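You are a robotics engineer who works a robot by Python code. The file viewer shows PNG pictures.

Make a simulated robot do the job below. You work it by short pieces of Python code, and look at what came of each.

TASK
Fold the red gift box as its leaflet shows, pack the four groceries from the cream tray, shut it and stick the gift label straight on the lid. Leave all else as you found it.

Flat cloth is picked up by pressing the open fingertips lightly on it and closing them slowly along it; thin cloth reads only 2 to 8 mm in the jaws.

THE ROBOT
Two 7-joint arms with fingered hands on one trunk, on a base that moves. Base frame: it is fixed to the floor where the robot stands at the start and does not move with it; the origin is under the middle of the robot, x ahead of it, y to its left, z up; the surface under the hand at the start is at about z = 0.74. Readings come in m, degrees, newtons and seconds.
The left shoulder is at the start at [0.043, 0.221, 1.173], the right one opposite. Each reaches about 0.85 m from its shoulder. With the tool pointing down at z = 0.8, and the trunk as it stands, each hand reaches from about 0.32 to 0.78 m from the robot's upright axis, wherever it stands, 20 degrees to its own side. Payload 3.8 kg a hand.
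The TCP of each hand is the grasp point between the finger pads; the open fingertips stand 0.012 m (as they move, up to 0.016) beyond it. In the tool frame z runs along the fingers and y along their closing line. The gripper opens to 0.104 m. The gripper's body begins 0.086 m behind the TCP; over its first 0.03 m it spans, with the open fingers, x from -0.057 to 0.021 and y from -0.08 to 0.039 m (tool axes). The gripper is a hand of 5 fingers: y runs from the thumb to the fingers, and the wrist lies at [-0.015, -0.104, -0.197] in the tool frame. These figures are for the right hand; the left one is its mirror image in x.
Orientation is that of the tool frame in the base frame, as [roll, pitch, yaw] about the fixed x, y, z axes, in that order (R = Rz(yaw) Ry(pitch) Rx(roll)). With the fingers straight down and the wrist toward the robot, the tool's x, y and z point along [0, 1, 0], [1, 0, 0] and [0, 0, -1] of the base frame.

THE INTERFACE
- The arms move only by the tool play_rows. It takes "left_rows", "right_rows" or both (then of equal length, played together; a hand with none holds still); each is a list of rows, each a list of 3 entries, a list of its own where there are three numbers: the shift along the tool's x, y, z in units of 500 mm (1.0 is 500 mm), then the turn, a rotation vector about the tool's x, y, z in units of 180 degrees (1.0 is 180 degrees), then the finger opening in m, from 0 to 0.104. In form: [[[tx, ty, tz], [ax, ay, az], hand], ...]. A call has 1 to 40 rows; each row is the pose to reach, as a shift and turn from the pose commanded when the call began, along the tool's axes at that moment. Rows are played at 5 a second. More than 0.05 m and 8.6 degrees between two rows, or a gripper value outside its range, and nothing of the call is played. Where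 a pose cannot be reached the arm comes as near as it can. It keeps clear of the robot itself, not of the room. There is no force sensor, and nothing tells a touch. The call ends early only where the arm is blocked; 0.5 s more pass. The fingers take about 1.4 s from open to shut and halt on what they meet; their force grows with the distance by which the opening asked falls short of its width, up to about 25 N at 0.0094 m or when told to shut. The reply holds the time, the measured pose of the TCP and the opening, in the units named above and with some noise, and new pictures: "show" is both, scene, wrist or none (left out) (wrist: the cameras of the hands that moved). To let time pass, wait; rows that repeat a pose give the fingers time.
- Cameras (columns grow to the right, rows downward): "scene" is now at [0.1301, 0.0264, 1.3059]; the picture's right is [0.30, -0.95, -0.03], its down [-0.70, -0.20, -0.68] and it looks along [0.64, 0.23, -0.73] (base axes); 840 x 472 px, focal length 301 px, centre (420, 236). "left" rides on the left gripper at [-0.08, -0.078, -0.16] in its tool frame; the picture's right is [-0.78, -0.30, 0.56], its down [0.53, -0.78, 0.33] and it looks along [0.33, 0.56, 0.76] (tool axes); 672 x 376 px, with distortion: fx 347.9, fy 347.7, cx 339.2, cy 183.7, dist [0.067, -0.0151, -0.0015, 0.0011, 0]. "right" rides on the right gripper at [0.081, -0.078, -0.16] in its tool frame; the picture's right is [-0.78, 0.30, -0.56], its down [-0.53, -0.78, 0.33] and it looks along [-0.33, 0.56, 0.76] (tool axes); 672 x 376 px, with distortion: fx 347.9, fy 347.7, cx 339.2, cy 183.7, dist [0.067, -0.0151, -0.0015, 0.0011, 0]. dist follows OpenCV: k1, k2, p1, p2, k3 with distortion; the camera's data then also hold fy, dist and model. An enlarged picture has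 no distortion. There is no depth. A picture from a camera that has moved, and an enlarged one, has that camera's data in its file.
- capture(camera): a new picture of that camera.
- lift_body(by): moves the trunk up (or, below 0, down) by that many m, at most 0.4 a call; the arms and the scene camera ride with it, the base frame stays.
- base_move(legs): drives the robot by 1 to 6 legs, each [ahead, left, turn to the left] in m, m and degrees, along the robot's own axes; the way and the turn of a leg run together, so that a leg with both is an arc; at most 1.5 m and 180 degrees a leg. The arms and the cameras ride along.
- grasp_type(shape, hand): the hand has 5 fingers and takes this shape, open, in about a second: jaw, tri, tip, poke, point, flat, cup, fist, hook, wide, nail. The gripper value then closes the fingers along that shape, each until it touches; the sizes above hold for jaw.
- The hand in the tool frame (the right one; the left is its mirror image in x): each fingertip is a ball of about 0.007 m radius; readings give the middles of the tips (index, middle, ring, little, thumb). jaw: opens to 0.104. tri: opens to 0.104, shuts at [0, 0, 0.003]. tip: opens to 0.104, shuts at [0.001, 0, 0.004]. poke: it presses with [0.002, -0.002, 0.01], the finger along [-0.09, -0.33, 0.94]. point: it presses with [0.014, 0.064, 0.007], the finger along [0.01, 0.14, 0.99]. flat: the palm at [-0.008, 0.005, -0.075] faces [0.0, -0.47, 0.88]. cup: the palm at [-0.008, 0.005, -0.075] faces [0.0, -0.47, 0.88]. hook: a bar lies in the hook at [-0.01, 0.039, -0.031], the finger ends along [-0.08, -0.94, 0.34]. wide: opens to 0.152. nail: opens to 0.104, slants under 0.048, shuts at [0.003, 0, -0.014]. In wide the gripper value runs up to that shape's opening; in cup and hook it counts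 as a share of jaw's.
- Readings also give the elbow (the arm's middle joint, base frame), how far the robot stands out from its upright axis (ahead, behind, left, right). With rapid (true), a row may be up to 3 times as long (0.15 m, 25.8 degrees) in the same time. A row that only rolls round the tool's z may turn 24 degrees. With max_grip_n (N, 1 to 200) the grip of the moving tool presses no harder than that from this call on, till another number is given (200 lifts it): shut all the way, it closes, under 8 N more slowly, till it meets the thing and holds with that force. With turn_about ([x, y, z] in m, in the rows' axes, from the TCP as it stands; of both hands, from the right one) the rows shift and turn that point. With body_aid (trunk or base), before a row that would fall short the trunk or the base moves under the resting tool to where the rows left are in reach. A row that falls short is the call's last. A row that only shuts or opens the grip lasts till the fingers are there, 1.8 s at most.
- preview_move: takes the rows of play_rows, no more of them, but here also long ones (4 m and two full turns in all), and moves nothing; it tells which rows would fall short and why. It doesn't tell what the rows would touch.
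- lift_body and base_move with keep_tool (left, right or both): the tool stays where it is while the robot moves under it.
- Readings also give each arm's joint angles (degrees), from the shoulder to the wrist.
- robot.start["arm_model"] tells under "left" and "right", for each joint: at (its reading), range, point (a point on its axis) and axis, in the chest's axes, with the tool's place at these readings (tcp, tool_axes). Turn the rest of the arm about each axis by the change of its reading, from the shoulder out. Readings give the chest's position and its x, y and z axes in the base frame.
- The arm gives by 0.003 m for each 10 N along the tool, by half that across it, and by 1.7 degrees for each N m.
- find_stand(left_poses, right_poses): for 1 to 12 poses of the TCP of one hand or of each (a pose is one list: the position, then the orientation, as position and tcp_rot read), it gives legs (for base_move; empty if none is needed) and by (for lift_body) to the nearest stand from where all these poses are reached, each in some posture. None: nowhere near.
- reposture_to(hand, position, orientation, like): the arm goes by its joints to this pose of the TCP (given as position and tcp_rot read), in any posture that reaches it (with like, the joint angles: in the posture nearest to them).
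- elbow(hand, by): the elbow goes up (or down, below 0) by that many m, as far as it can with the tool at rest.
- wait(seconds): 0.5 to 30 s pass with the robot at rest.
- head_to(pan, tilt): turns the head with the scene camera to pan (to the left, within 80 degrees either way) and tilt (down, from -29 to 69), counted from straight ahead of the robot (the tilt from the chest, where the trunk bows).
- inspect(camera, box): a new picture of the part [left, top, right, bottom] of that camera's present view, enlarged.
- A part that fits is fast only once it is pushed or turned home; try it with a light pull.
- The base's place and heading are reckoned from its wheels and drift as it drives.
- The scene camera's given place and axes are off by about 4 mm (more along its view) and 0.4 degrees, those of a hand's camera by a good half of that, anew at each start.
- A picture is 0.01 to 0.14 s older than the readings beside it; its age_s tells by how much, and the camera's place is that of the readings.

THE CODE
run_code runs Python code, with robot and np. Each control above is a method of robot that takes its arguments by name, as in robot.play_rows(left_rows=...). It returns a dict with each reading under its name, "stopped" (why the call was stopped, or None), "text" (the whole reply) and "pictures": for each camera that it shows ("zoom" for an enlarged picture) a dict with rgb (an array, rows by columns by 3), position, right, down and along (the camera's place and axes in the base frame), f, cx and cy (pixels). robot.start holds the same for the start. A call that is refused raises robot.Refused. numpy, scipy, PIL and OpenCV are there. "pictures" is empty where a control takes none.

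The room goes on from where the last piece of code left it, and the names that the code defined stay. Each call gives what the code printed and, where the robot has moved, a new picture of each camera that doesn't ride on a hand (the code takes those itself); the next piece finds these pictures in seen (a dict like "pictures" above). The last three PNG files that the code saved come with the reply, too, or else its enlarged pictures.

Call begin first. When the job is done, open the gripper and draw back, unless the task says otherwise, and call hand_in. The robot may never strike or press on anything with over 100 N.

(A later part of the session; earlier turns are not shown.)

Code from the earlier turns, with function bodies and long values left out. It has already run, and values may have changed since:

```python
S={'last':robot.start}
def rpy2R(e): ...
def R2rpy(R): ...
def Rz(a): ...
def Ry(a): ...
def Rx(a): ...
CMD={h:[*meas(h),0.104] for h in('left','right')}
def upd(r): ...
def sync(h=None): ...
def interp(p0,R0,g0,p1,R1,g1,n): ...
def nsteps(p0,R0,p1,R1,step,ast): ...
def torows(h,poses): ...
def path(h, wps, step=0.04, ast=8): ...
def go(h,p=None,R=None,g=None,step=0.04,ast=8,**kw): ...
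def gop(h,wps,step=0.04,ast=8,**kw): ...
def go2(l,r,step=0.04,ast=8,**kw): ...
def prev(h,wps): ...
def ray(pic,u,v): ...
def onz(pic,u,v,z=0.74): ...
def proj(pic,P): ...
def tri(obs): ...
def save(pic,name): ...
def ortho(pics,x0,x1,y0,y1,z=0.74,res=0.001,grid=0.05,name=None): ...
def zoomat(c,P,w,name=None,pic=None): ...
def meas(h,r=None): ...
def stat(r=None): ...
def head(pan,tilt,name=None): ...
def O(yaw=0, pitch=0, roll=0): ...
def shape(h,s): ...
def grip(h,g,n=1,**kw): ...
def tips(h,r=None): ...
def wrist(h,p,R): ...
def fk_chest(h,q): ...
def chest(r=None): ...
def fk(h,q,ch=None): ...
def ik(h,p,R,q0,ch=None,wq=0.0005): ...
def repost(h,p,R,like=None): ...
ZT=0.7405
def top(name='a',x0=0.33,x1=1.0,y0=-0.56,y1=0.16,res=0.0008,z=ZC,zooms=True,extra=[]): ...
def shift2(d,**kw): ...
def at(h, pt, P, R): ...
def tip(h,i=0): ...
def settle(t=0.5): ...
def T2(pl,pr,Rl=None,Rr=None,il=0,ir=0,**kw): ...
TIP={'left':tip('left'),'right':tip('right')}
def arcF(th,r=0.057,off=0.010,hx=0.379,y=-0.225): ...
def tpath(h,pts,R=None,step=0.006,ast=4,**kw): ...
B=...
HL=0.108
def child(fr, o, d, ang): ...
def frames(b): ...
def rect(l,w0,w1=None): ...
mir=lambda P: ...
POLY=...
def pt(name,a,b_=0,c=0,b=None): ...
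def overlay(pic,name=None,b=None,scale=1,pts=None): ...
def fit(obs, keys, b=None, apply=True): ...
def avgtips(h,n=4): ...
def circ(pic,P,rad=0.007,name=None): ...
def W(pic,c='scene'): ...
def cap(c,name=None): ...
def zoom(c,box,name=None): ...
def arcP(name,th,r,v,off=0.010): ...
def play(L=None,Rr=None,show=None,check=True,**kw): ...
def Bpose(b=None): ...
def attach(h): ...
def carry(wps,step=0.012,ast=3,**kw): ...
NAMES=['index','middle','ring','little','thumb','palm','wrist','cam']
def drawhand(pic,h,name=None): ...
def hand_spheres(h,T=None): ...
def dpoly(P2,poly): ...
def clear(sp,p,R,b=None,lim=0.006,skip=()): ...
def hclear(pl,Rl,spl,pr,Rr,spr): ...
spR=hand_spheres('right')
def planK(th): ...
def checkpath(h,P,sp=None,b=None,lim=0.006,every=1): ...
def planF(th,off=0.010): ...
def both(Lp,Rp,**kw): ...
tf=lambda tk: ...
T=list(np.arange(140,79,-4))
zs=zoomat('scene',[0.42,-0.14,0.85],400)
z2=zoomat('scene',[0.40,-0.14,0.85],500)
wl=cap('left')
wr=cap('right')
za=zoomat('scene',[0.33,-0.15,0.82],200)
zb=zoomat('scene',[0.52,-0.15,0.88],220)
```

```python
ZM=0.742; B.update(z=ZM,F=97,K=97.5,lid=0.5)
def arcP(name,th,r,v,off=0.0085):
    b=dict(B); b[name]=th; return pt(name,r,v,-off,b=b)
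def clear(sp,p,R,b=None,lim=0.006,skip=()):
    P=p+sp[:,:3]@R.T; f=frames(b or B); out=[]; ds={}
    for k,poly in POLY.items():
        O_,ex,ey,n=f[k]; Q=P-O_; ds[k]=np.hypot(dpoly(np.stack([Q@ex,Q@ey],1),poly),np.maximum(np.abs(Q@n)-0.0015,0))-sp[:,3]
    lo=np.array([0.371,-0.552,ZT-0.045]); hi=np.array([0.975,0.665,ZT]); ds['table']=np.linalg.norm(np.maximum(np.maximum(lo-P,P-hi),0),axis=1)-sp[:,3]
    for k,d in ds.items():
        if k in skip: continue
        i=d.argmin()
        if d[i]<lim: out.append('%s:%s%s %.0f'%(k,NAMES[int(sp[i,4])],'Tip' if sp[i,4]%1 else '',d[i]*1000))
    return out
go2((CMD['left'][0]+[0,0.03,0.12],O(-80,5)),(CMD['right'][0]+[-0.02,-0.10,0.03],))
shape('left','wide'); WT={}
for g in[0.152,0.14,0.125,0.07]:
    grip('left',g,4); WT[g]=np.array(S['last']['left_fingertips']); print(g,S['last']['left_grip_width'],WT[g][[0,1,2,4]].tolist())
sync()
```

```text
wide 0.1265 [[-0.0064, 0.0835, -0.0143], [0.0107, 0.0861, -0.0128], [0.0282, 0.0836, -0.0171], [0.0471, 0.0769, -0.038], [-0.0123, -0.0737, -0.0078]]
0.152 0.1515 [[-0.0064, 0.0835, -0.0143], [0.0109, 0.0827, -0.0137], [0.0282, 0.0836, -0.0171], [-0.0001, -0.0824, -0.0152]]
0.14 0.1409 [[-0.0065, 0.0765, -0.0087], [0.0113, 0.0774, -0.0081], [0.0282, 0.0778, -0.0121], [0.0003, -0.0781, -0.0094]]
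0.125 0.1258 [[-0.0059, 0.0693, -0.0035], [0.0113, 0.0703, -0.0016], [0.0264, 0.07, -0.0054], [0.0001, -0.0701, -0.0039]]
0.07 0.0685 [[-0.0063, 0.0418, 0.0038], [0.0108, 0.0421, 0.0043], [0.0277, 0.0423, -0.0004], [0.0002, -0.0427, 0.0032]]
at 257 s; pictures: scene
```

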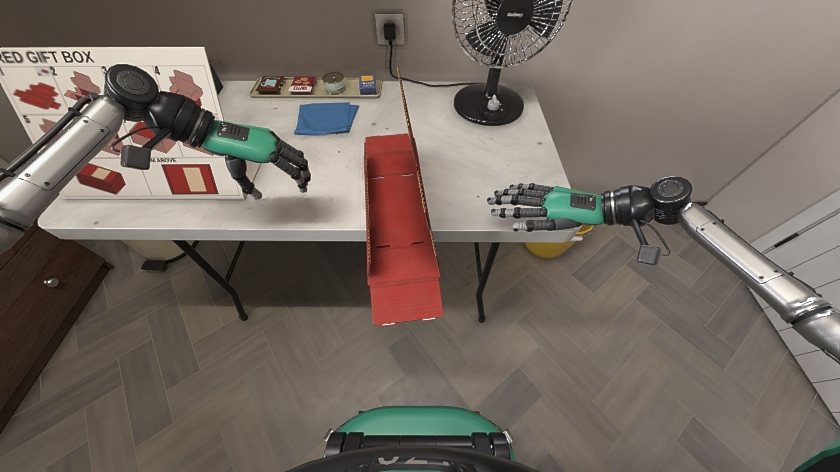

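```python
RL=O(B['yaw'],0); pW=pt('base',0,0.02,0.049)
wps=[(pt('base',-0.02,0.02,0.105),RL),(pt('base',-0.004,0.02,0.088),),(pW,)]
checkpath('left',path('left',wps,0.01),lim=0.004); gop('left',wps,step=0.02)
for g in[0.1,0.12,0.137]: grip('left',g,2)
grip('left',0.137,3); print(S['last']['left_fingertips'])
overlay(zoomat('scene',[0.42,-0.14,0.85],400),'a')
grip('left',0.11,2); grip('left',0.07,3); settle(1)
B.update(F=90,K=90,lid=0); za=zoomat('scene',[0.33,-0.15,0.82],200); overlay(za,'b',scale=1.4)
```

```text
left 21 [ 0.451 -0.125  0.836] ['lid:ring -0']
left 22 [ 0.452 -0.13   0.83 ] ['lid:ring -5']
left 23 [ 0.452 -0.131  0.82 ] ['lid:ring -4']
left 24 [ 0.452 -0.132  0.81 ] ['F:thumb 1', 'lid:ring -4']
left 25 [ 0.452 -0.133  0.801] ['F:thumb 0', 'K:ring 1', 'lid:ring -4']
left 26 [ 0.452 -0.134  0.791] ['F:thumb -0', 'K:middle -0', 'lid:ring -3']
[[-0.006, 0.0761, -0.0076], [0.0106, 0.0753, -0.0073], [0.0265, 0.0759, -0.0111], [0.0438, 0.0695, -0.029], [-0.0001, -0.079, -0.01]]
at 276 s; pictures: scene, a.png, b.png
```

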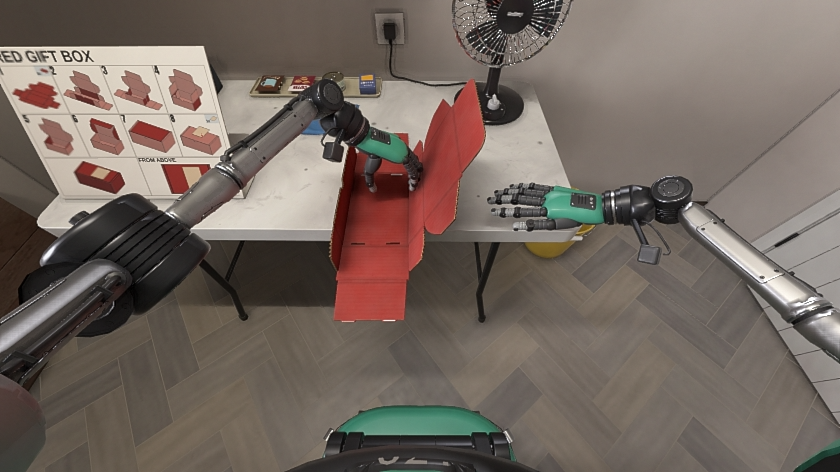

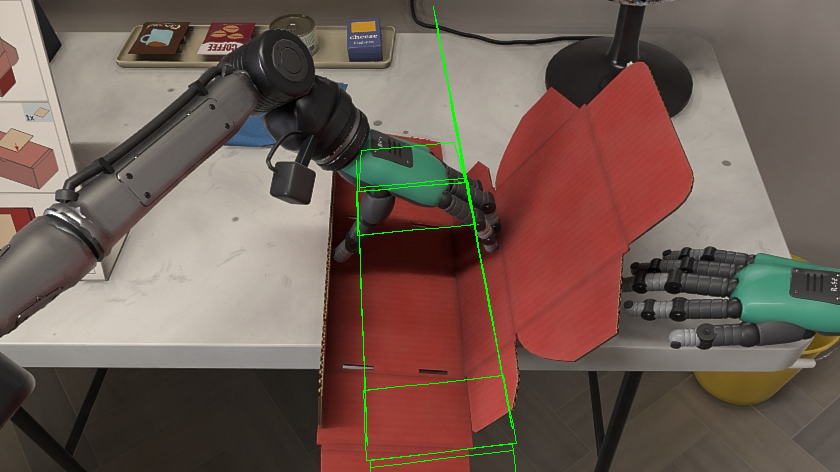

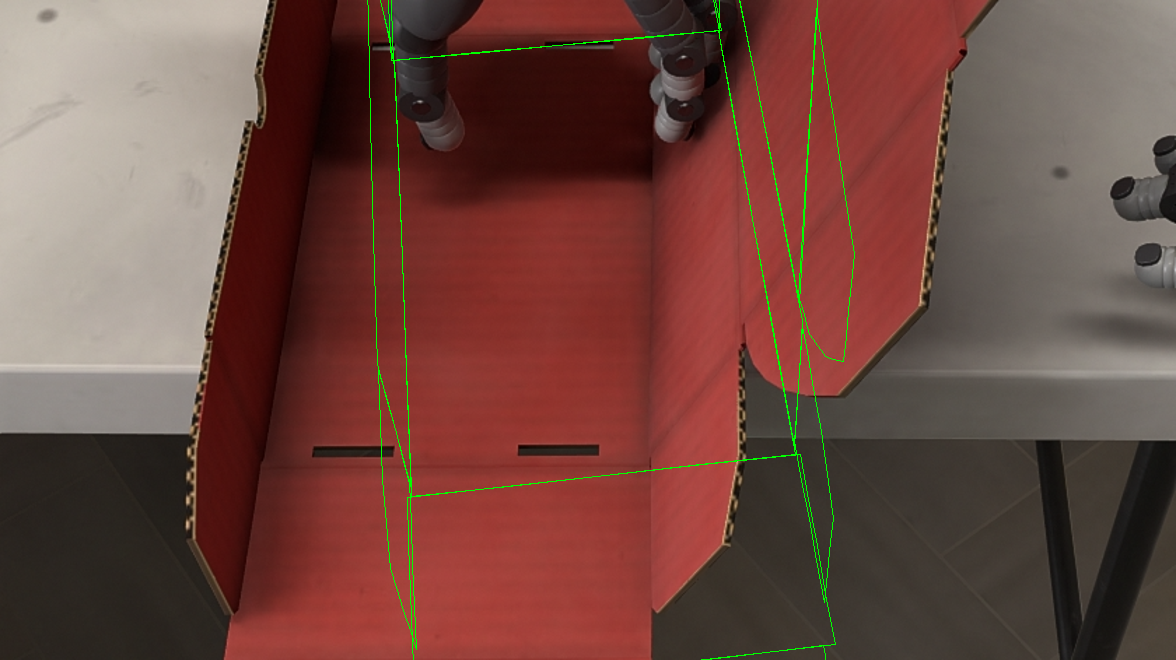

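```python
grip('left',0.04,3)
gop('left',[(CMD['left'][0]+[0,0.015,0.08],),([0.39,0.08,0.87],O(-80,8))],step=0.02)
shape('left','flat'); grip('left',0.1,3); settle(); sync(); TIP['left']=tip('left',1); spL=hand_spheres('left')
zs=zoomat('scene',[0.42,-0.14,0.82],360); save(zs,'a')
```

```text
flat 0.096 [[-0.0118, 0.0942, -0.0219], [0.0111, 0.1038, -0.0171], [0.0316, 0.0907, -0.0169], [0.0545, 0.072, -0.0324], [-0.0473, 0.0541, -0.0475]]
at 288 s; pictures: scene, a.png
```

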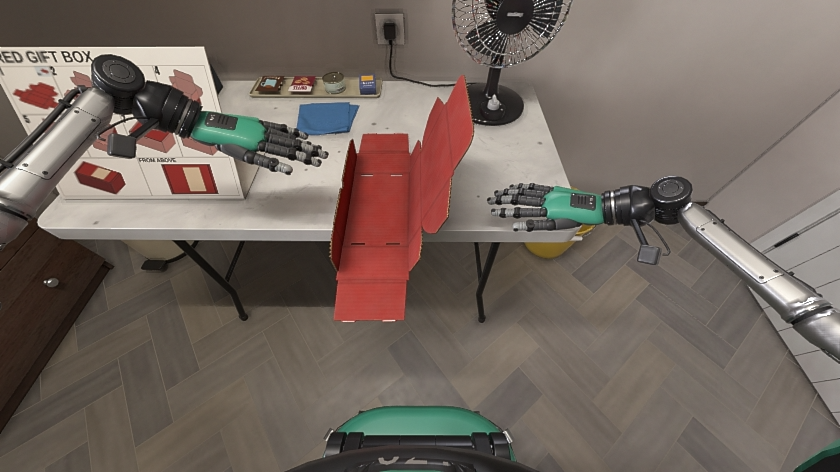

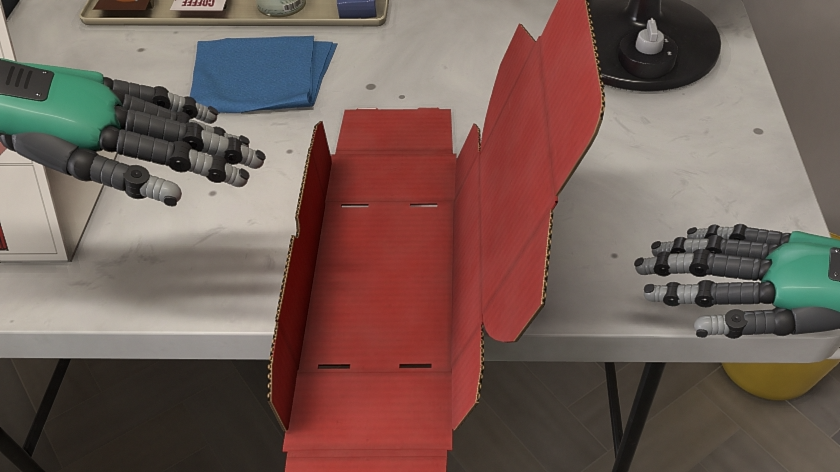

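```python
SL_U=0.036; SL_V=0.1016
def slots(pic,nl=None,fl=None,nr=None,fr=None):
    # near/far = front/back of the box, l/r = its sides
    o=[]
    for uv,a,b_ in((nl,-1,1),(fl,1,1),(nr,-1,-1),(fr,1,-1)):
        if uv: o.append((pic,*uv,'base',a*SL_U,b_*SL_V,0.0015))
    return o
B.update(F=85,K=68)
fit(slots(zs,(354,205),(424,205),(334,366),(415,366))+[(zs,344,109,'IL',0.073,0.062),(zs,451,109,'IL',0.073,-0.062),(zs,284,451,'SR',0.076,-0.07),(zs,452,450,'SR',0.076,0.07)],['x','y','yaw'])
fit([(zs,295,227,'F',0.075,0),(zs,269,398,'FR',0.065,-0.058),(zs,479,400,'KR',0.065,0.058),(zs,556,203,'lid',0.134,-0.097)],['F','K','lid'])
overlay(zs,'a',scale=1.4)
```

```text
{'x': 0.4363, 'y': -0.0963, 'yaw': -89.4719} resid mm [1.3 1.3 0.8 0.3 2.1 1.8 0.4 0.8]
{'F': 88.464, 'K': 65.4915, 'lid': 4.465} resid mm [0.5 2.2 2.  1.6]
at 288 s; pictures: a.png
```

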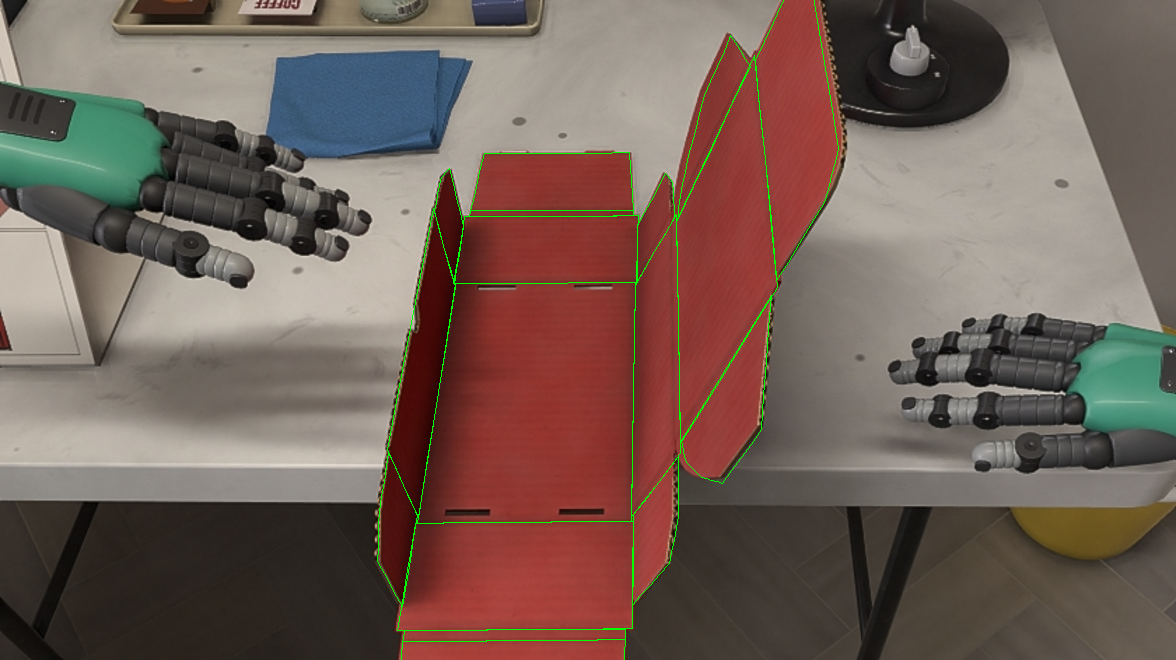

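```python
def planK(th,off=0.0085):
    yaw=np.interp(th,[60,90],[75,80]); pit=np.interp(th,[60,90,140],[26,18,13])
    R=O(yaw,pit); return at('right',TIP['right'],arcP('K',th,0.056,-0.025,off),R),R
def planF(th,off=0.0085):
    R=O(-80,np.interp(th,[90,140],[18,13])); return at('left',TIP['left'],arcP('F',th,0.056,0.025,off),R),R
TIP['right']=tip('right',1)
print(clear(spR,*planK(65,0.03),lim=0.01),clear(spR,*planK(65),lim=0.01))
go2(planF(88,0.04),planK(63,0.035),step=0.02); settle(); sync()
go2(planF(87),planK(63),step=0.008)
tf=lambda tk:np.interp(tk,[63,66,136],[87,88,135])
T=list(np.arange(65,136.1,2.5))+[136]*2; both([planF(tf(t)) for t in T],[planK(t) for t in T]); b=dict(B); b.update(K=136,F=135); stat()
overlay(zoomat('scene',[0.42,-0.12,0.82],400),'b',b)
T=list(np.arange(133,74,-4)); both([planF(t) for t in T],[planK(t) for t in T]); settle(2); B.update(K=88,F=88)
zs=zoomat('scene',[0.42,-0.12,0.82],360); overlay(zs,'c',scale=1.4)
```

```text
[] ['K:middleTip 0']
left [0.3831 0.037  0.7437] [ -0.1 -14.  -79.7] g 0.0 err mm [0.3 1.8 0.7] ang 0.6 J [41.6, 40.6, -35.7, 66.0, 101.7, -71.1, -84.3] elb [0.05 0.21 0.97]
right [ 0.3838 -0.2257  0.745 ] [ -0.1 -14.   79.8] g 0.0001 err mm [-0.3 -0.2  1.7] ang 0.6 J [46.6, 27.9, -49.9, 74.0, 90.1, -55.9, -64.0] elb [ 0.08 -0.53  0.95]
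t 298.6 stopped None chest [-0.139 -0.19   1.158]
at 304 s; pictures: scene, b.png, c.png
```

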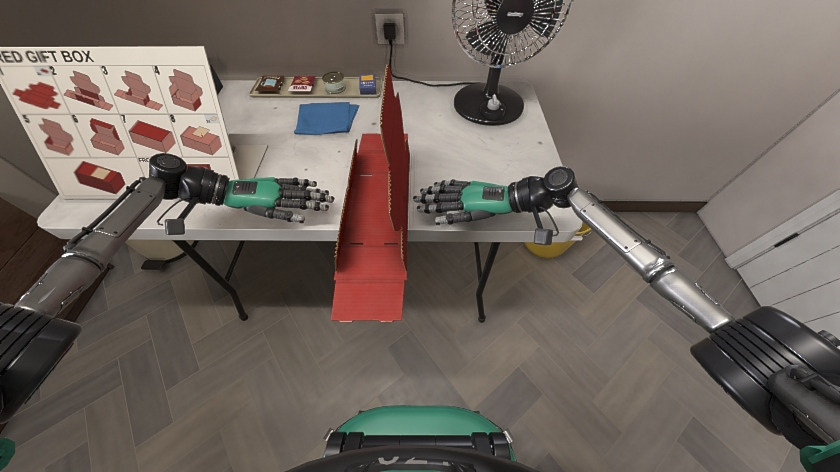

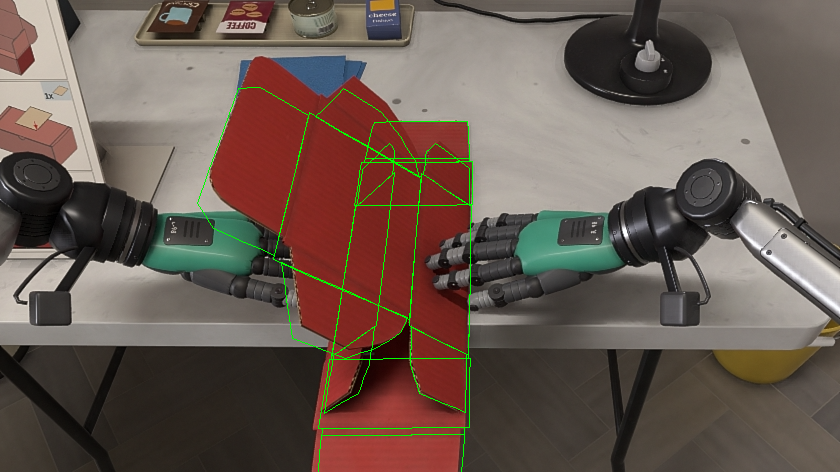

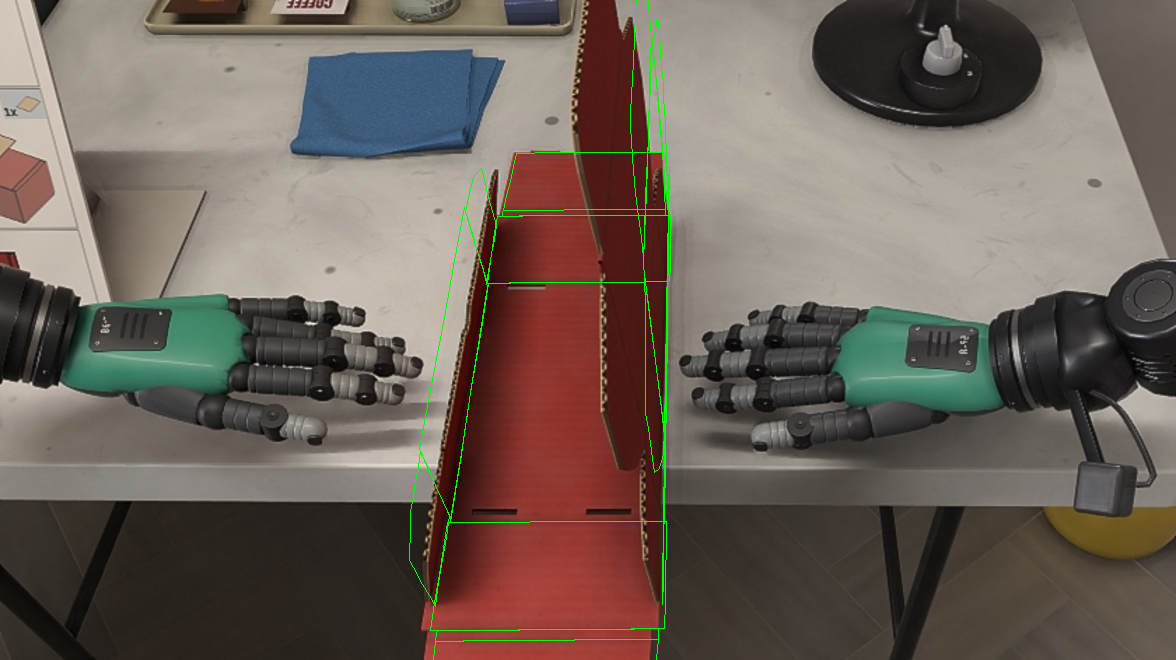

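```python
k=1/1.4
fit(slots(zs,(526*k,288*k),None,(494*k,512*k),(608*k,512*k))+[(zs,423*k,629*k,'SR',0.076,-0.07),(zs,658*k,629*k,'SR',0.076,0.07)],['x','y','yaw'])
fit([(zs,466*k,320*k,'F',0.075,0),(zs,425*k,560*k,'FR',0.065,-0.058),(zs,645*k,560*k,'KR',0.065,0.058),(zs,601*k,262*k,'lid',0.134,-0.097)],['F','K','lid'])
R1=O(-82,22)
def lidpt(tot,r,off=0.0085):
    b=dict(B); b.update(K=tot,lid=0); return pt('K',r,-0.01,off,b=b)
pts=[(lidpt(100,0.16,0.0085)+[0,0.17,-0.01],R1),lidpt(100,0.16,0.03)]
P=path('left',[(at('left',TIP['left'],CMD['left'][0]+CMD['left'][1]@TIP['left']+[0,0.03,0.08],R1),R1)]+[(at('left',TIP['left'],p if not isinstance(p,tuple) else p[0],R1),R1) for p in pts],0.02)
checkpath('left',P,lim=0.01)
go('right',CMD['right'][0]+[-0.02,-0.07,0.0])
play(L=P); settle(); sync()
tpath('left',[lidpt(t,0.16) for t in(100,96,92,89,86.5)],step=0.004); tpath('left',[lidpt(95,0.16,0.04)],step=0.01); settle(1); stat()
B.update(K=87,lid=0); zs=zoomat('scene',[0.42,-0.12,0.82],360); overlay(zs,'c',scale=1.4)
```

```text
{'x': 0.4363, 'y': -0.0929, 'yaw': -89.7538} resid mm [0.7 0.8 0.5 0.5 0.3]
{'F': 101.0557, 'K': 93.6623, 'lid': 2.4331} resid mm [1.3 0.7 0.4 2.2]
left [ 0.403  -0.0172  0.8382] [  0.  -22.  -82.1] g 0.0 err mm [ 0.2  0.3 -0.7] ang 0.0 J [47.2, 39.4, -34.3, 71.9, 106.4, -74.2, -76.6] elb [0.07 0.2  0.99]
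right [ 0.363  -0.3431  0.7368] [ -0.3 -21.6  77.8] g 0.0001 err mm [0. 0. 0.] ang 0.1 J [34.7, 40.3, -37.4, 75.8, 106.9, -60.3, -82.5] elb [ 0.03 -0.59  0.96]
t 315.2 stopped None chest [-0.139 -0.19   1.159]
at 315 s; pictures: scene, c.png
```

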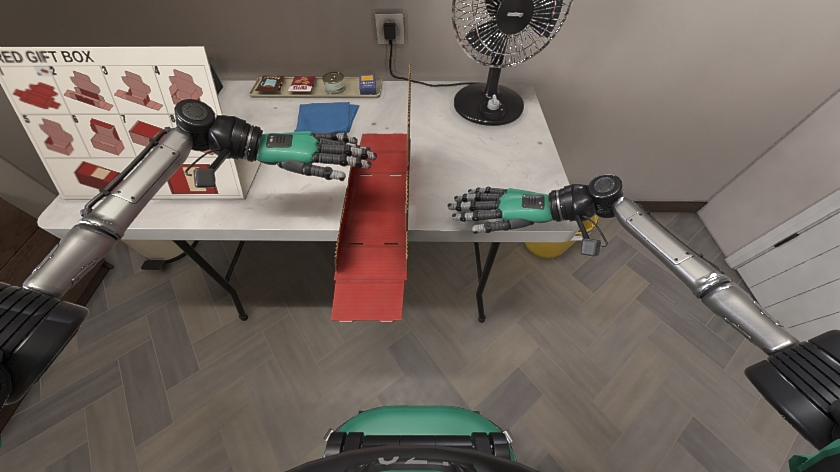

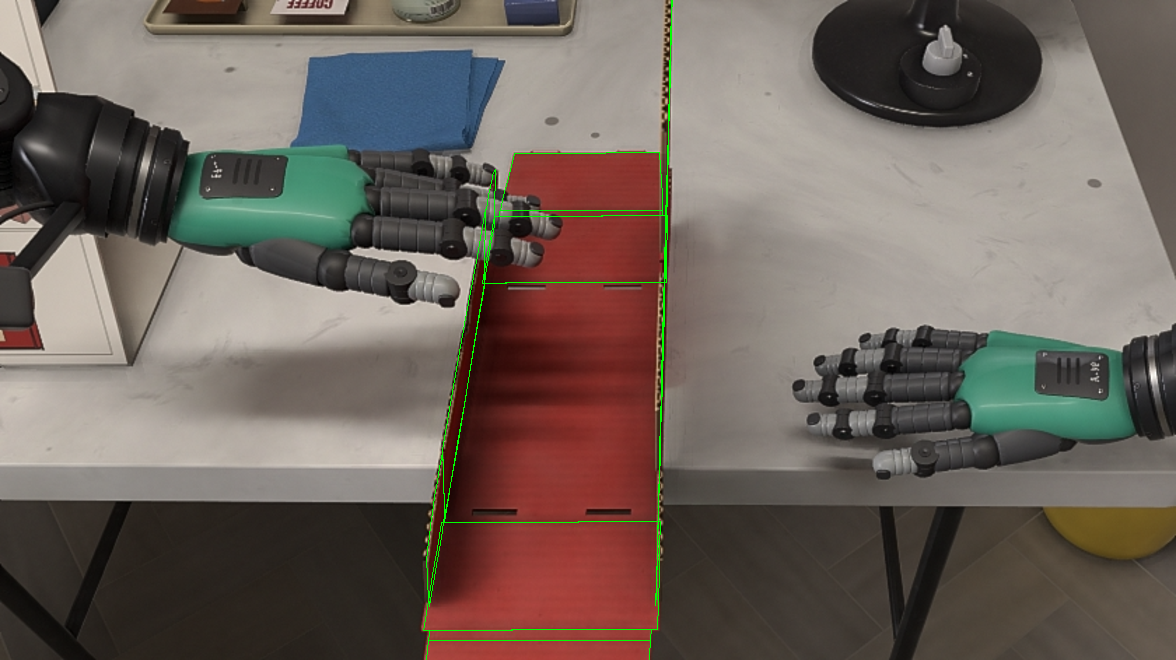

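```python
B.update(K=86,lid=1.5)
go2(([0.40,0.03,0.87],O(-88,5)),([0.33,-0.60,0.82],O(50,10)))
shape('left','jaw'); grip('left',0.035,3); spL=hand_spheres('left')
RL=O(B['yaw'],0); pG=pt('F',0.052,0.02)
go('left',pG+[0,0.003,0.06],RL); settle(); sync('left')
go('left',pG+[0,0.003,0],step=0.012); grip('left',0.0,3); 
b=dict(B); b['F']=88.5; pG2=pt('F',0.052,0.02,b=b)
go('left',pG+[0,0.003,-0.001]); go('left',pG2+[0,0,-0.001],step=0.003); settle(); stat(); print(tips('left'),pG2)
B['F']=89; zs=zoomat('scene',[0.42,-0.12,0.82],360); overlay(zs,'c',scale=1.4); overlay(cap('left'),'a',scale=1.3)
```

```text
jaw 0.0978 [[-0.006, 0.0593, 0.002], [0.01, 0.0632, 0.0039], [0.0282, 0.0646, -0.0004], [0.0436, 0.0588, -0.0211], [-0.0109, -0.0532, 0.0036]]
left [ 0.4144 -0.0231  0.7917] [  0.2   0.2 -89.6] g 0.0 err mm [-1.6  0.  -1.3] ang 0.4 J [58.5, 32.5, -48.2, 64.8, 88.5, -78.5, -73.3] elb [0.11 0.17 1.01]
right [ 0.3321 -0.5991  0.8206] [  0.  -10.1  50.3] g 0.0001 err mm [2.1 0.9 0.6] ang 0.3 J [13.5, 77.0, -19.2, 86.8, 122.7, -51.1, -70.3] elb [-0.07 -0.69  1.08]
t 328.1 stopped None chest [-0.14  -0.188  1.157]
[[ 0.4081 -0.0302  0.7878]
 [ 0.4251 -0.0259  0.7876]
 [ 0.4415 -0.0243  0.7934]
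 [ 0.457  -0.0239  0.8056]
 [ 0.4124 -0.0161  0.7898]] [ 0.416  -0.0231  0.794 ]
at 328 s; pictures: scene, c.png, a.png
```

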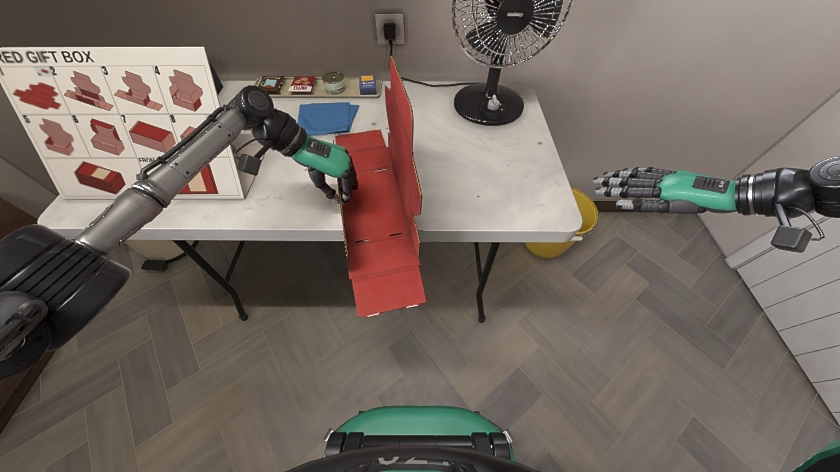

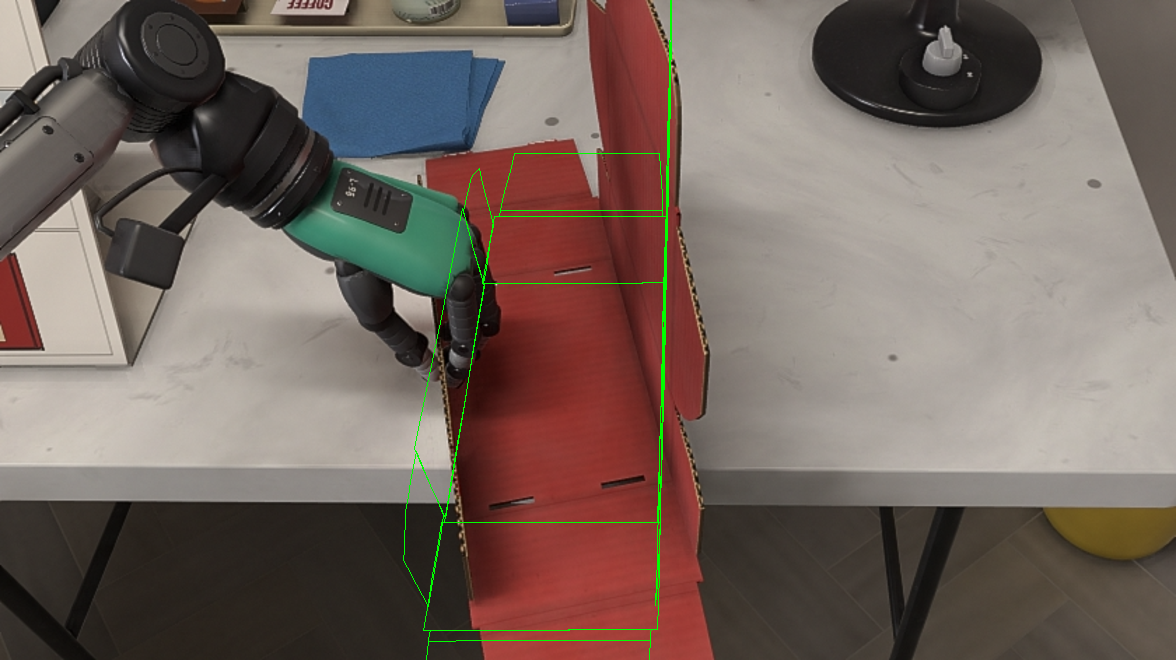

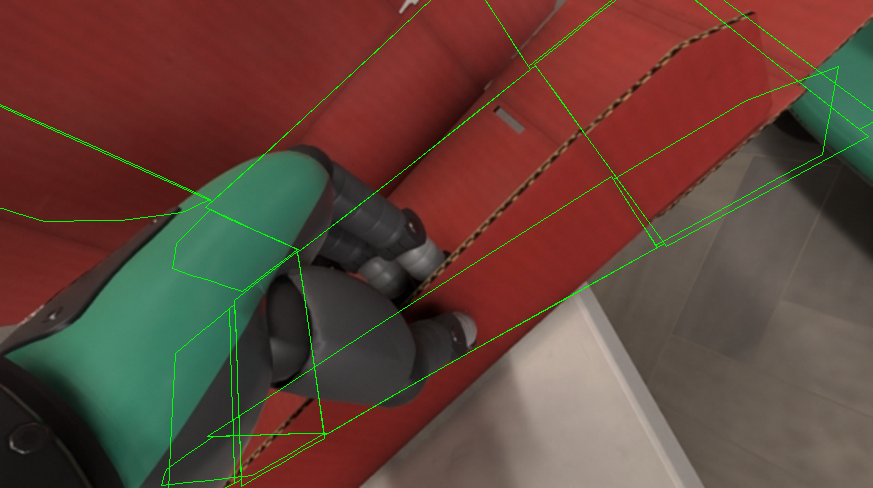

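```python
fit(slots(zs,None,(572*k,270*k),(511*k,503*k),(623*k,481*k))+[(zs,426*k,160*k,'IL',0.073,0.062),(zs,574*k,140*k,'IL',0.073,-0.062),(zs,703*k,580*k,'SR',0.076,0.07)],['x','y','yaw'])
B['F']=100
attach('left')
carry([[B['x'],B['y'],ZM+0.003,B['yaw']],[0.445,-0.16,ZM+0.003,-40],[0.435,-0.19,ZM+0.003,0],[0.417,-0.19,ZM+0.003,0],[0.417,-0.19,ZM+0.001,0]]); stat()
zs=zoomat('scene',[0.42,-0.19,0.82],400); overlay(zs,'c',scale=1.4)
```

```text
{'x': 0.449, 'y': -0.0791, 'yaw': -76.4931} resid mm [0.6 1.3 0.8 1.2 1.9 0.8]
left [ 0.3544 -0.2086  0.7929] [ -0.1  -0.2 -13.4] g 0.0 err mm [-0.5  0.4 -1.1] ang 0.3 J [44.0, 18.8, -57.4, 101.3, 14.2, -78.4, 46.8] elb [0.08 0.1  0.93]
right [ 0.3322 -0.5992  0.8206] [  0.  -10.1  50.3] g 0.0001 err mm [2.2 0.8 0.6] ang 0.3 J [13.5, 77.0, -19.2, 86.9, 122.7, -51.1, -70.3] elb [-0.07 -0.69  1.08]
t 334.7 stopped None chest [-0.14  -0.189  1.157]
at 335 s; pictures: scene, c.png
```

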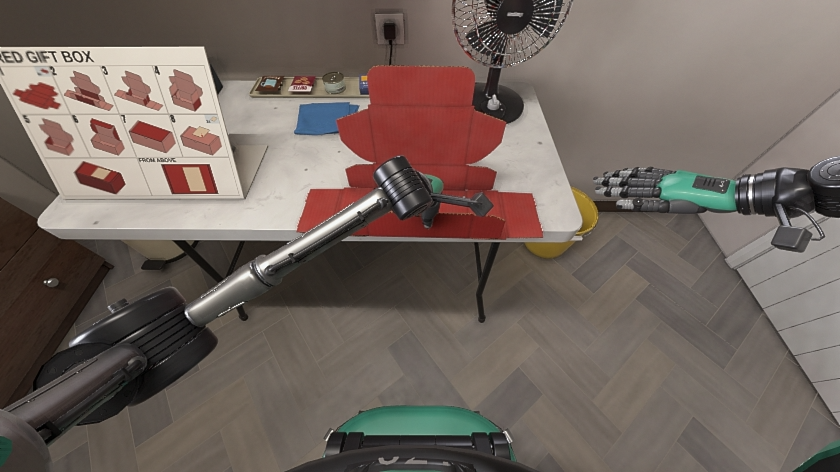

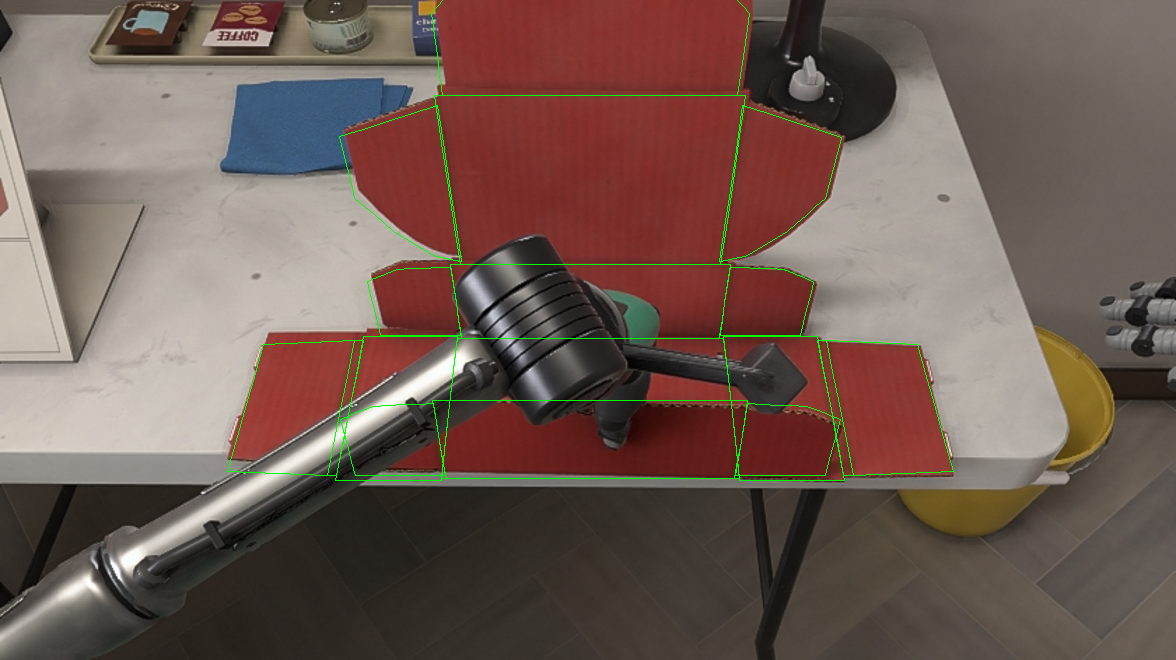

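```python
B.update(x=0.4205,y=-0.191,yaw=-1.0,z=ZM,F=97)
RR=O(85,8); pR=pt('base',0.012,-0.14,0.0085)
P=path('right',[(at('right',TIP['right'],pR+[0,-0.08,0.05],RR),RR),(at('right',TIP['right'],pR+[0,0,0.02],RR),)],0.02)
checkpath('right',P,lim=0.008); print(hclear(*CMD['left'][:2],hand_spheres('left'),*P[-1][:2],spR))
play(Rr=P); settle(); sync('right'); tpath('right',[pR+[0,0,-0.009]],step=0.008)
go('left',CMD['left'][0]+[-0.007,0,0.0],step=0.003); settle(); stat()
grip('left',0.03,3); go('left',CMD['left'][0]+[0,0,0.07],step=0.02); go('left',[0.36,0.05,0.87],O(-50,10)); 
B['F']=89
zs=zoomat('scene',[0.42,-0.19,0.82],340); overlay(zs,'c',scale=1.4); wr=cap('right'); overlay(wr,'a',scale=1.3); wl=cap('left'); overlay(wl,'b',scale=1.3)
```

```text
(114, 'index', 'index')
left [ 0.3481 -0.2082  0.7939] [ -0.1  -0.2 -13.1] g 0.0 err mm [ 0.2  0.8 -0.1] ang 0.4 J [43.3, 19.2, -57.7, 102.7, 13.5, -79.0, 47.4] elb [0.08 0.1  0.93]
right [ 0.4126 -0.4315  0.7115] [-0.4 -9.1 85.6] g 0.0001 err mm [1.4 0.3 4.3] ang 1.3 J [52.6, 30.5, -39.0, 42.6, 95.3, -77.7, -97.1] elb [ 0.1  -0.54  0.99]
t 341.1 stopped None chest [-0.14  -0.189  1.157]
at 347 s; pictures: scene, c.png, a.png, b.png
```

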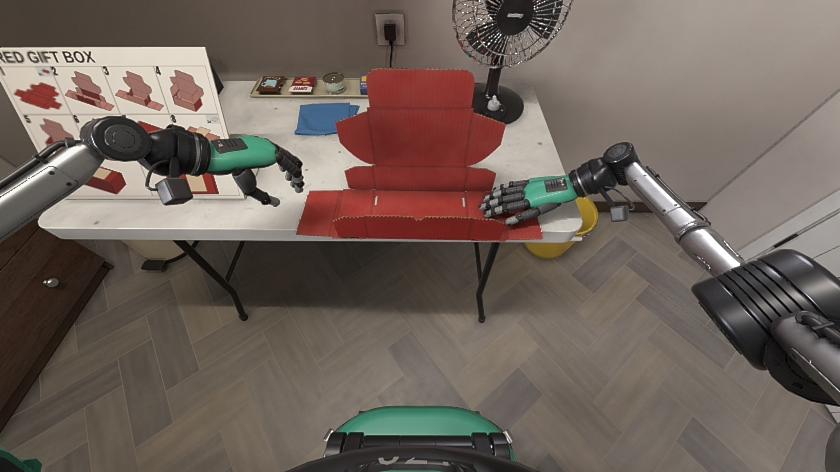

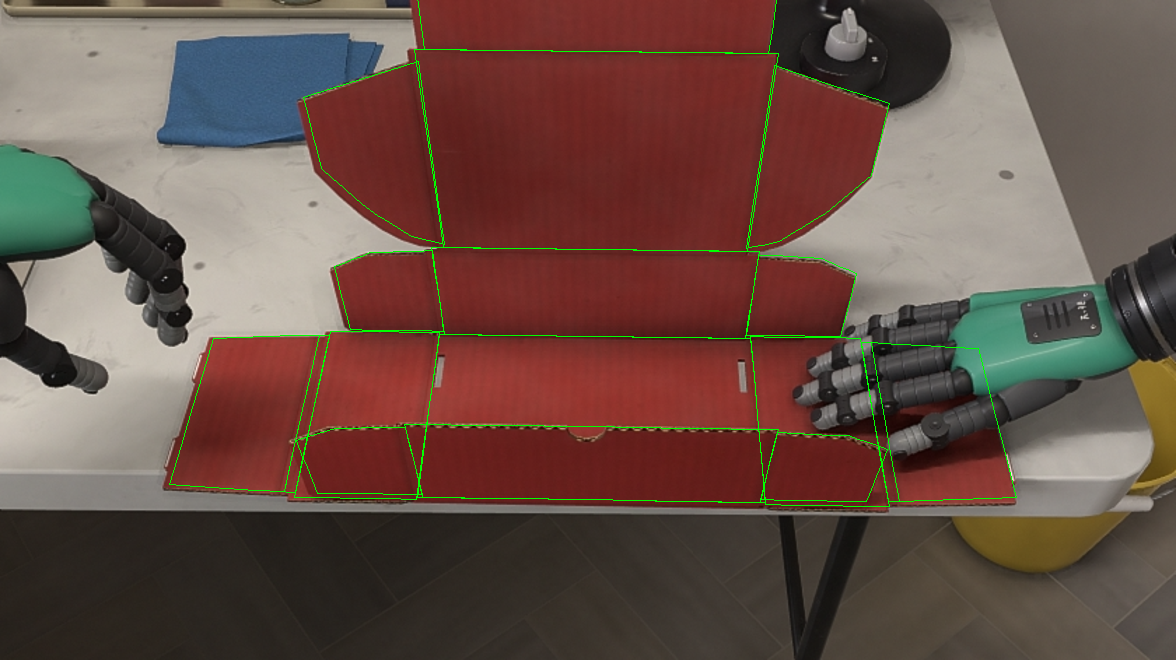

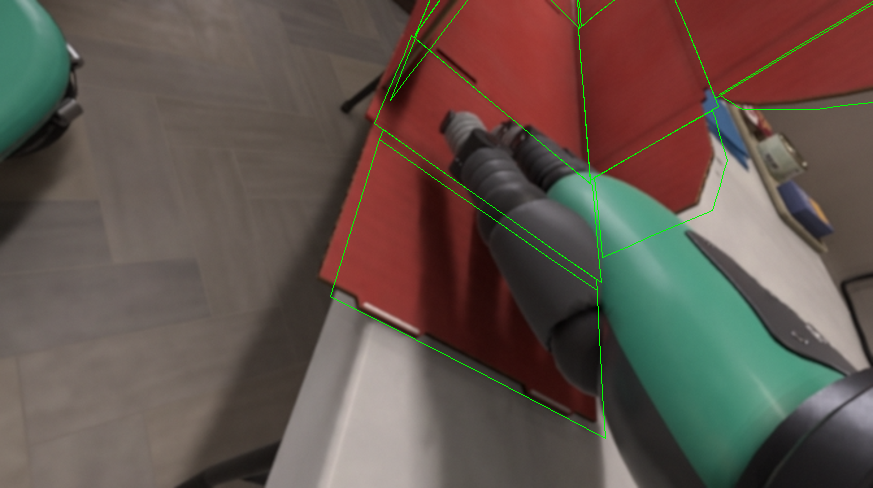

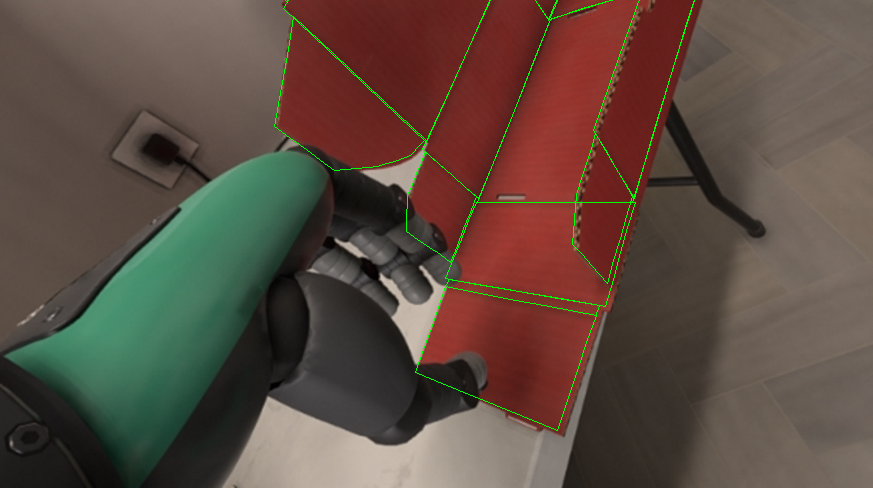

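```python
HW=0.069; B.update(x=0.419,y=-0.1902,yaw=-0.8,F=89,K=86,lid=1.5)
POLY['base']=[(-HW,-HL),(HW,-HL),(HW,HL),(-HW,HL)]
go('right',CMD['right'][0]+[0,-0.03,0.06]); go('right',[0.42,-0.48,0.84],O(0,0,45))
go('left',[0.42,0.09,0.84],O(0,0,-45))
shape('left','wide'); shape('right','wide')
WT={'left':{},'right':{}}
def grip2(gl,gr=None,n=3,**kw):
    gr=gl if gr is None else gr
    return play([(*CMD['left'][:2],gl)]*n,[(*CMD['right'][:2],gr)]*n,check=False,**kw)
for g in[0.0,0.03,0.06,0.09,0.12,0.14,0.152]:
    grip2(g,n=4)
    for h in WT: WT[h][g]=np.array(S['last'][h+'_fingertips'])
def tipsg(h,g,tab=None):
    tab=(tab or WT)[h]; G=sorted(tab); A=np.array([tab[x] for x in G]).reshape(len(G),-1)
    return np.array([np.interp(g,G,A[:,i]) for i in range(15)]).reshape(5,3)
for g in WT['right']: print(g,WT['right'][g][[0,4]].tolist())
def planE(h,ph,roll=45,z=0.04,dv=0,g=None):
    s=1 if h=='left' else -1; t=np.radians(ph); r=np.interp(ph,[0,90,130],[0.042,0.044,0.05])
    uc=HW-r*np.sin(t)+0.0085*np.cos(t); vc=0.1045+r*np.cos(t)+0.0085*np.sin(t)+dv
    g=2*uc-0.0155 if g is None else g; T=tipsg(h,g); R=Rz(B['yaw'])@O(0,0,-s*roll); mid=(T[0]+T[4])/2
    return at(h,mid,pt('base',0,s*vc,z),R),R,g
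settle(); sync()
for ph,dv,g in[(0,0.04,0.152),(0,0.02,0.152),(0,0,0.152),(0,0,None),(15,0,None),(45,0,None),(70,0,None),(90,0,None),(110,0,None),(128,0,None)]:
    b=dict(B); b.update(FL=ph,FR=ph,KL=ph,KR=ph); p,R,g=planE('right',ph,dv=dv,g=g); q,e,a=ik('right',p,R,S['last']['right_joint angles'])
    print(ph,dv,round(g,3),clear(hand_spheres('right',tipsg('right',g)),p,R,b),q.round(),round(e,1))
stat()
```

```text
wide 0.1488 [[-0.0052, 0.0796, -0.012], [0.0105, 0.0812, -0.0117], [0.027, 0.0799, -0.0139], [0.0469, 0.0738, -0.0327], [0.0008, -0.084, -0.013]]
wide 0.1266 [[0.0058, 0.0832, -0.0139], [-0.0114, 0.0864, -0.0135], [-0.0283, 0.0864, -0.0178], [-0.0471, 0.0791, -0.0386], [0.0106, -0.0715, -0.0071]]
0.0 [[0.0057, 0.0027, 0.0042], [-0.0016, -0.0018, 0.0015]]
0.03 [[0.0059, 0.0214, 0.0039], [0.0003, -0.0228, 0.0031]]
0.06 [[0.0058, 0.037, 0.0038], [0.0002, -0.0372, 0.0033]]
0.09 [[0.006, 0.0528, 0.0047], [-0.0002, -0.0517, 0.0035]]
0.12 [[0.0058, 0.0657, -0.0019], [-0.0003, -0.067, -0.0026]]
0.14 [[0.0061, 0.0759, -0.0095], [-0.0001, -0.0774, -0.0091]]
0.152 [[0.006, 0.0823, -0.0137], [-0.0005, -0.0842, -0.0154]]
0 0.04 0.152 [] [ 31.  48. -39.  86.  86. -31.  17.] 0.0
0 0.02 0.152 ['FR:thumbTip 5', 'KR:index -4'] [ 31.  46. -39.  87.  80. -31.  22.] 0.0
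0 0 0.152 ['FR:thumb -0', 'KR:index -8'] [ 31.  43. -39.  88.  75. -32.  26.] 0.0
0 0 0.14 ['FR:thumb -7', 'KR:middle -8'] [ 31.  44. -38.  88.  75. -32.  26.] 0.0
15 0 0.117 ['FR:thumbTip -2', 'KR:index -8'] [ 31.  45. -38.  89.  77. -32.  26.] 0.0
45 0 0.074 ['FR:thumbTip 0', 'KR:indexTip -4'] [ 31.  45. -38.  90.  75. -33.  27.] 0.0
70 0 0.046 ['FR:thumbTip 1', 'KR:indexTip -3'] [ 31.  43. -37.  90.  72. -34.  30.] 0.0
90 0 0.035 ['FR:thumbTip 2', 'KR:indexTip -2'] [ 30.  41. -37.  91.  68. -35.  32.] 0.0
110 0 0.028 ['FR:thumbTip 2', 'KR:indexTip -1'] [ 30.  38. -36.  91.  64. -36.  34.] 0.0
128 0 0.034 ['FR:thumbTip 2', 'KR:indexTip 0'] [ 30.  36. -36.  91.  60. -37.  36.] 0.0
left [0.4192 0.0895 0.8388] [-45.1  -0.1  -0.1] g 0.1518 err mm [0. 0. 0.] ang 0.0 J [29.6, 56.5, -26.4, 84.5, 100.8, -44.1, 5.9] elb [-0.01  0.27  1.  ]
right [ 0.4193 -0.4806  0.8394] [45.1 -0.1 -0. ] g 0.1517 err mm [0. 0. 0.] ang 0.0 J [31.5, 59.1, -29.7, 82.8, 106.0, -43.0, 2.7] elb [-0.01 -0.65  1.01]
t 370.6 stopped None chest [-0.14  -0.189  1.158]
at 371 s; pictures: scene
```

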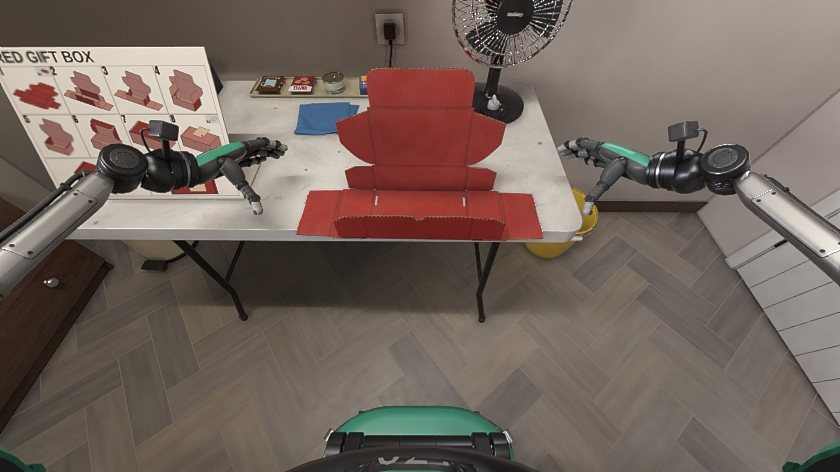

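```python
def planE(h,ph,roll=48,z=0.05,dv=0,g=None,du=None):
    s=1 if h=='left' else -1; t=np.radians(ph); r=np.interp(ph,[0,30,90,130],[0.059,0.053,0.045,0.05])
    z=np.interp(ph,[0,60,130],[0.05,0.047,0.042]); du=np.interp(ph,[0,60],[0.002,0.0]) if du is None else du
    uc=HW-r*np.sin(t)+0.0085*np.cos(t); vc=0.1045+r*np.cos(t)+0.0085*np.sin(t)+dv
    g=min(2*uc-0.0145,0.152) if g is None else g; T=tipsg(h,g); R=Rz(B['yaw'])@O(0,0,-s*roll)
    R=Rz(-s*np.interp(ph,[0,45,90],[0,3,4]))@R
    mid=(T[0]+T[4])/2
    return at(h,mid,pt('base',du,s*vc,z),R),R,g
for h in('right','left'):
  for ph,dv,g in[(0,0.03,0.152),(0,0.01,0.152),(0,0,0.152),(0,0,None),(15,0,None),(30,0,None),(45,0,None),(70,0,None),(90,0,None),(110,0,None),(128,0,None)]:
    b=dict(B); b.update(FL=ph,FR=ph,KL=ph,KR=ph); p,R,g=planE(h,ph,dv=dv,g=g)
    print(h,ph,dv,round(g,3),clear(hand_spheres(h,tipsg(h,g)),p,R,b))
```

```text
right 0 0.03 0.152 []
right 0 0.01 0.152 ['FR:thumbTip 5', 'KR:index 1']
right 0 0 0.152 ['FR:thumb 2', 'KR:index -3']
right 0 0 0.14 ['FR:thumbTip -4', 'KR:index -7']
right 15 0 0.111 ['FR:thumbTip -3', 'KR:index -5']
right 30 0 0.085 ['FR:thumbTip -0', 'KR:indexTip -4']
right 45 0 0.063 ['FR:thumbTip 1', 'KR:indexTip -5']
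right 70 0 0.04 ['FR:thumbTip 3', 'KR:indexTip -5']
right 90 0 0.034 ['FR:thumbTip 3', 'KR:indexTip -4']
right 110 0 0.028 ['FR:thumbTip 3', 'KR:indexTip -2']
right 128 0 0.035 ['FR:thumbTip 3', 'KR:indexTip -1']
left 0 0.03 0.152 []
left 0 0.01 0.152 ['FL:thumbTip 4', 'KL:index 2']
left 0 0 0.152 ['FL:thumbTip 2', 'KL:index -3']
left 0 0 0.14 ['FL:thumbTip -3', 'KL:index -8']
left 15 0 0.111 ['FL:thumbTip -2', 'KL:index -4']
left 30 0 0.085 ['FL:thumbTip 0', 'KL:indexTip -4']
left 45 0 0.063 ['FL:thumbTip 2', 'KL:indexTip -5']
left 70 0 0.04 ['FL:thumbTip 4', 'KL:indexTip -5']
left 90 0 0.034 ['FL:thumbTip 4', 'KL:indexTip -4']
left 110 0 0.028 ['FL:thumbTip 4', 'KL:indexTip -3']
left 128 0 0.035 ['FL:thumbTip 3', 'KL:indexTip -2']
at 371 s; pictures: none, as the robot has not moved
```

```python
def planE(h,ph,roll=48,dv=0,g=None):
    s=1 if h=='left' else -1; t=np.radians(ph); r=np.interp(ph,[0,30,90,130],[0.059,0.053,0.045,0.05])
    z=np.interp(ph,[0,60,130],[0.05,0.047,0.042]); du=np.interp(ph,[0,60],[0.002,0.0])
    uc=HW-r*np.sin(t)+0.0085*np.cos(t); vc=0.1045+r*np.cos(t)+0.0085*np.sin(t)+dv
    g=min(2*uc-0.0145,0.152) if g is None else g; T=tipsg(h,g); R=Rz(B['yaw'])@O(0,0,-s*roll)
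    R=Rz(s*np.interp(ph,[0,45,90],[0,3,5]))@R
    return at(h,(T[0]+T[4])/2,pt('base',du,s*vc,z),R),R,g
go2(planE('left',0,dv=0.04,g=0.152),planE('right',0,dv=0.04,g=0.152),step=0.02); settle(); sync()
go2(planE('left',0,dv=0.003,g=0.152),planE('right',0,dv=0.003,g=0.152),step=0.006)
overlay(zoomat('scene',[0.42,-0.19,0.82],340),'a',scale=1.2)
T=list(np.arange(0,61,2.5)); play([planE('left',t) for t in T],[planE('right',t) for t in T]); stat()
B.update(FL=60,FR=60,KL=60,KR=60); overlay(zoomat('scene',[0.42,-0.19,0.82],340),'b',scale=1.4)
```

```text
left [ 0.422  -0.043   0.7908] [-47.3  -0.1   3.5] g 0.0675 err mm [0.4 6.6 1.5] ang 1.0 J [31.0, 45.6, -38.3, 90.4, 74.3, -30.5, 31.2] elb [0.01 0.23 0.96]
right [ 0.4188 -0.3343  0.7927] [47.7 -0.3 -4.5] g 0.0624 err mm [ 1.7 -3.1  3.6] ang 0.5 J [33.0, 49.1, -43.2, 92.3, 73.9, -26.6, 36.3] elb [ 0.01 -0.62  0.97]
t 381.0 stopped None chest [-0.139 -0.188  1.157]
at 381 s; pictures: scene, a.png, b.png
```

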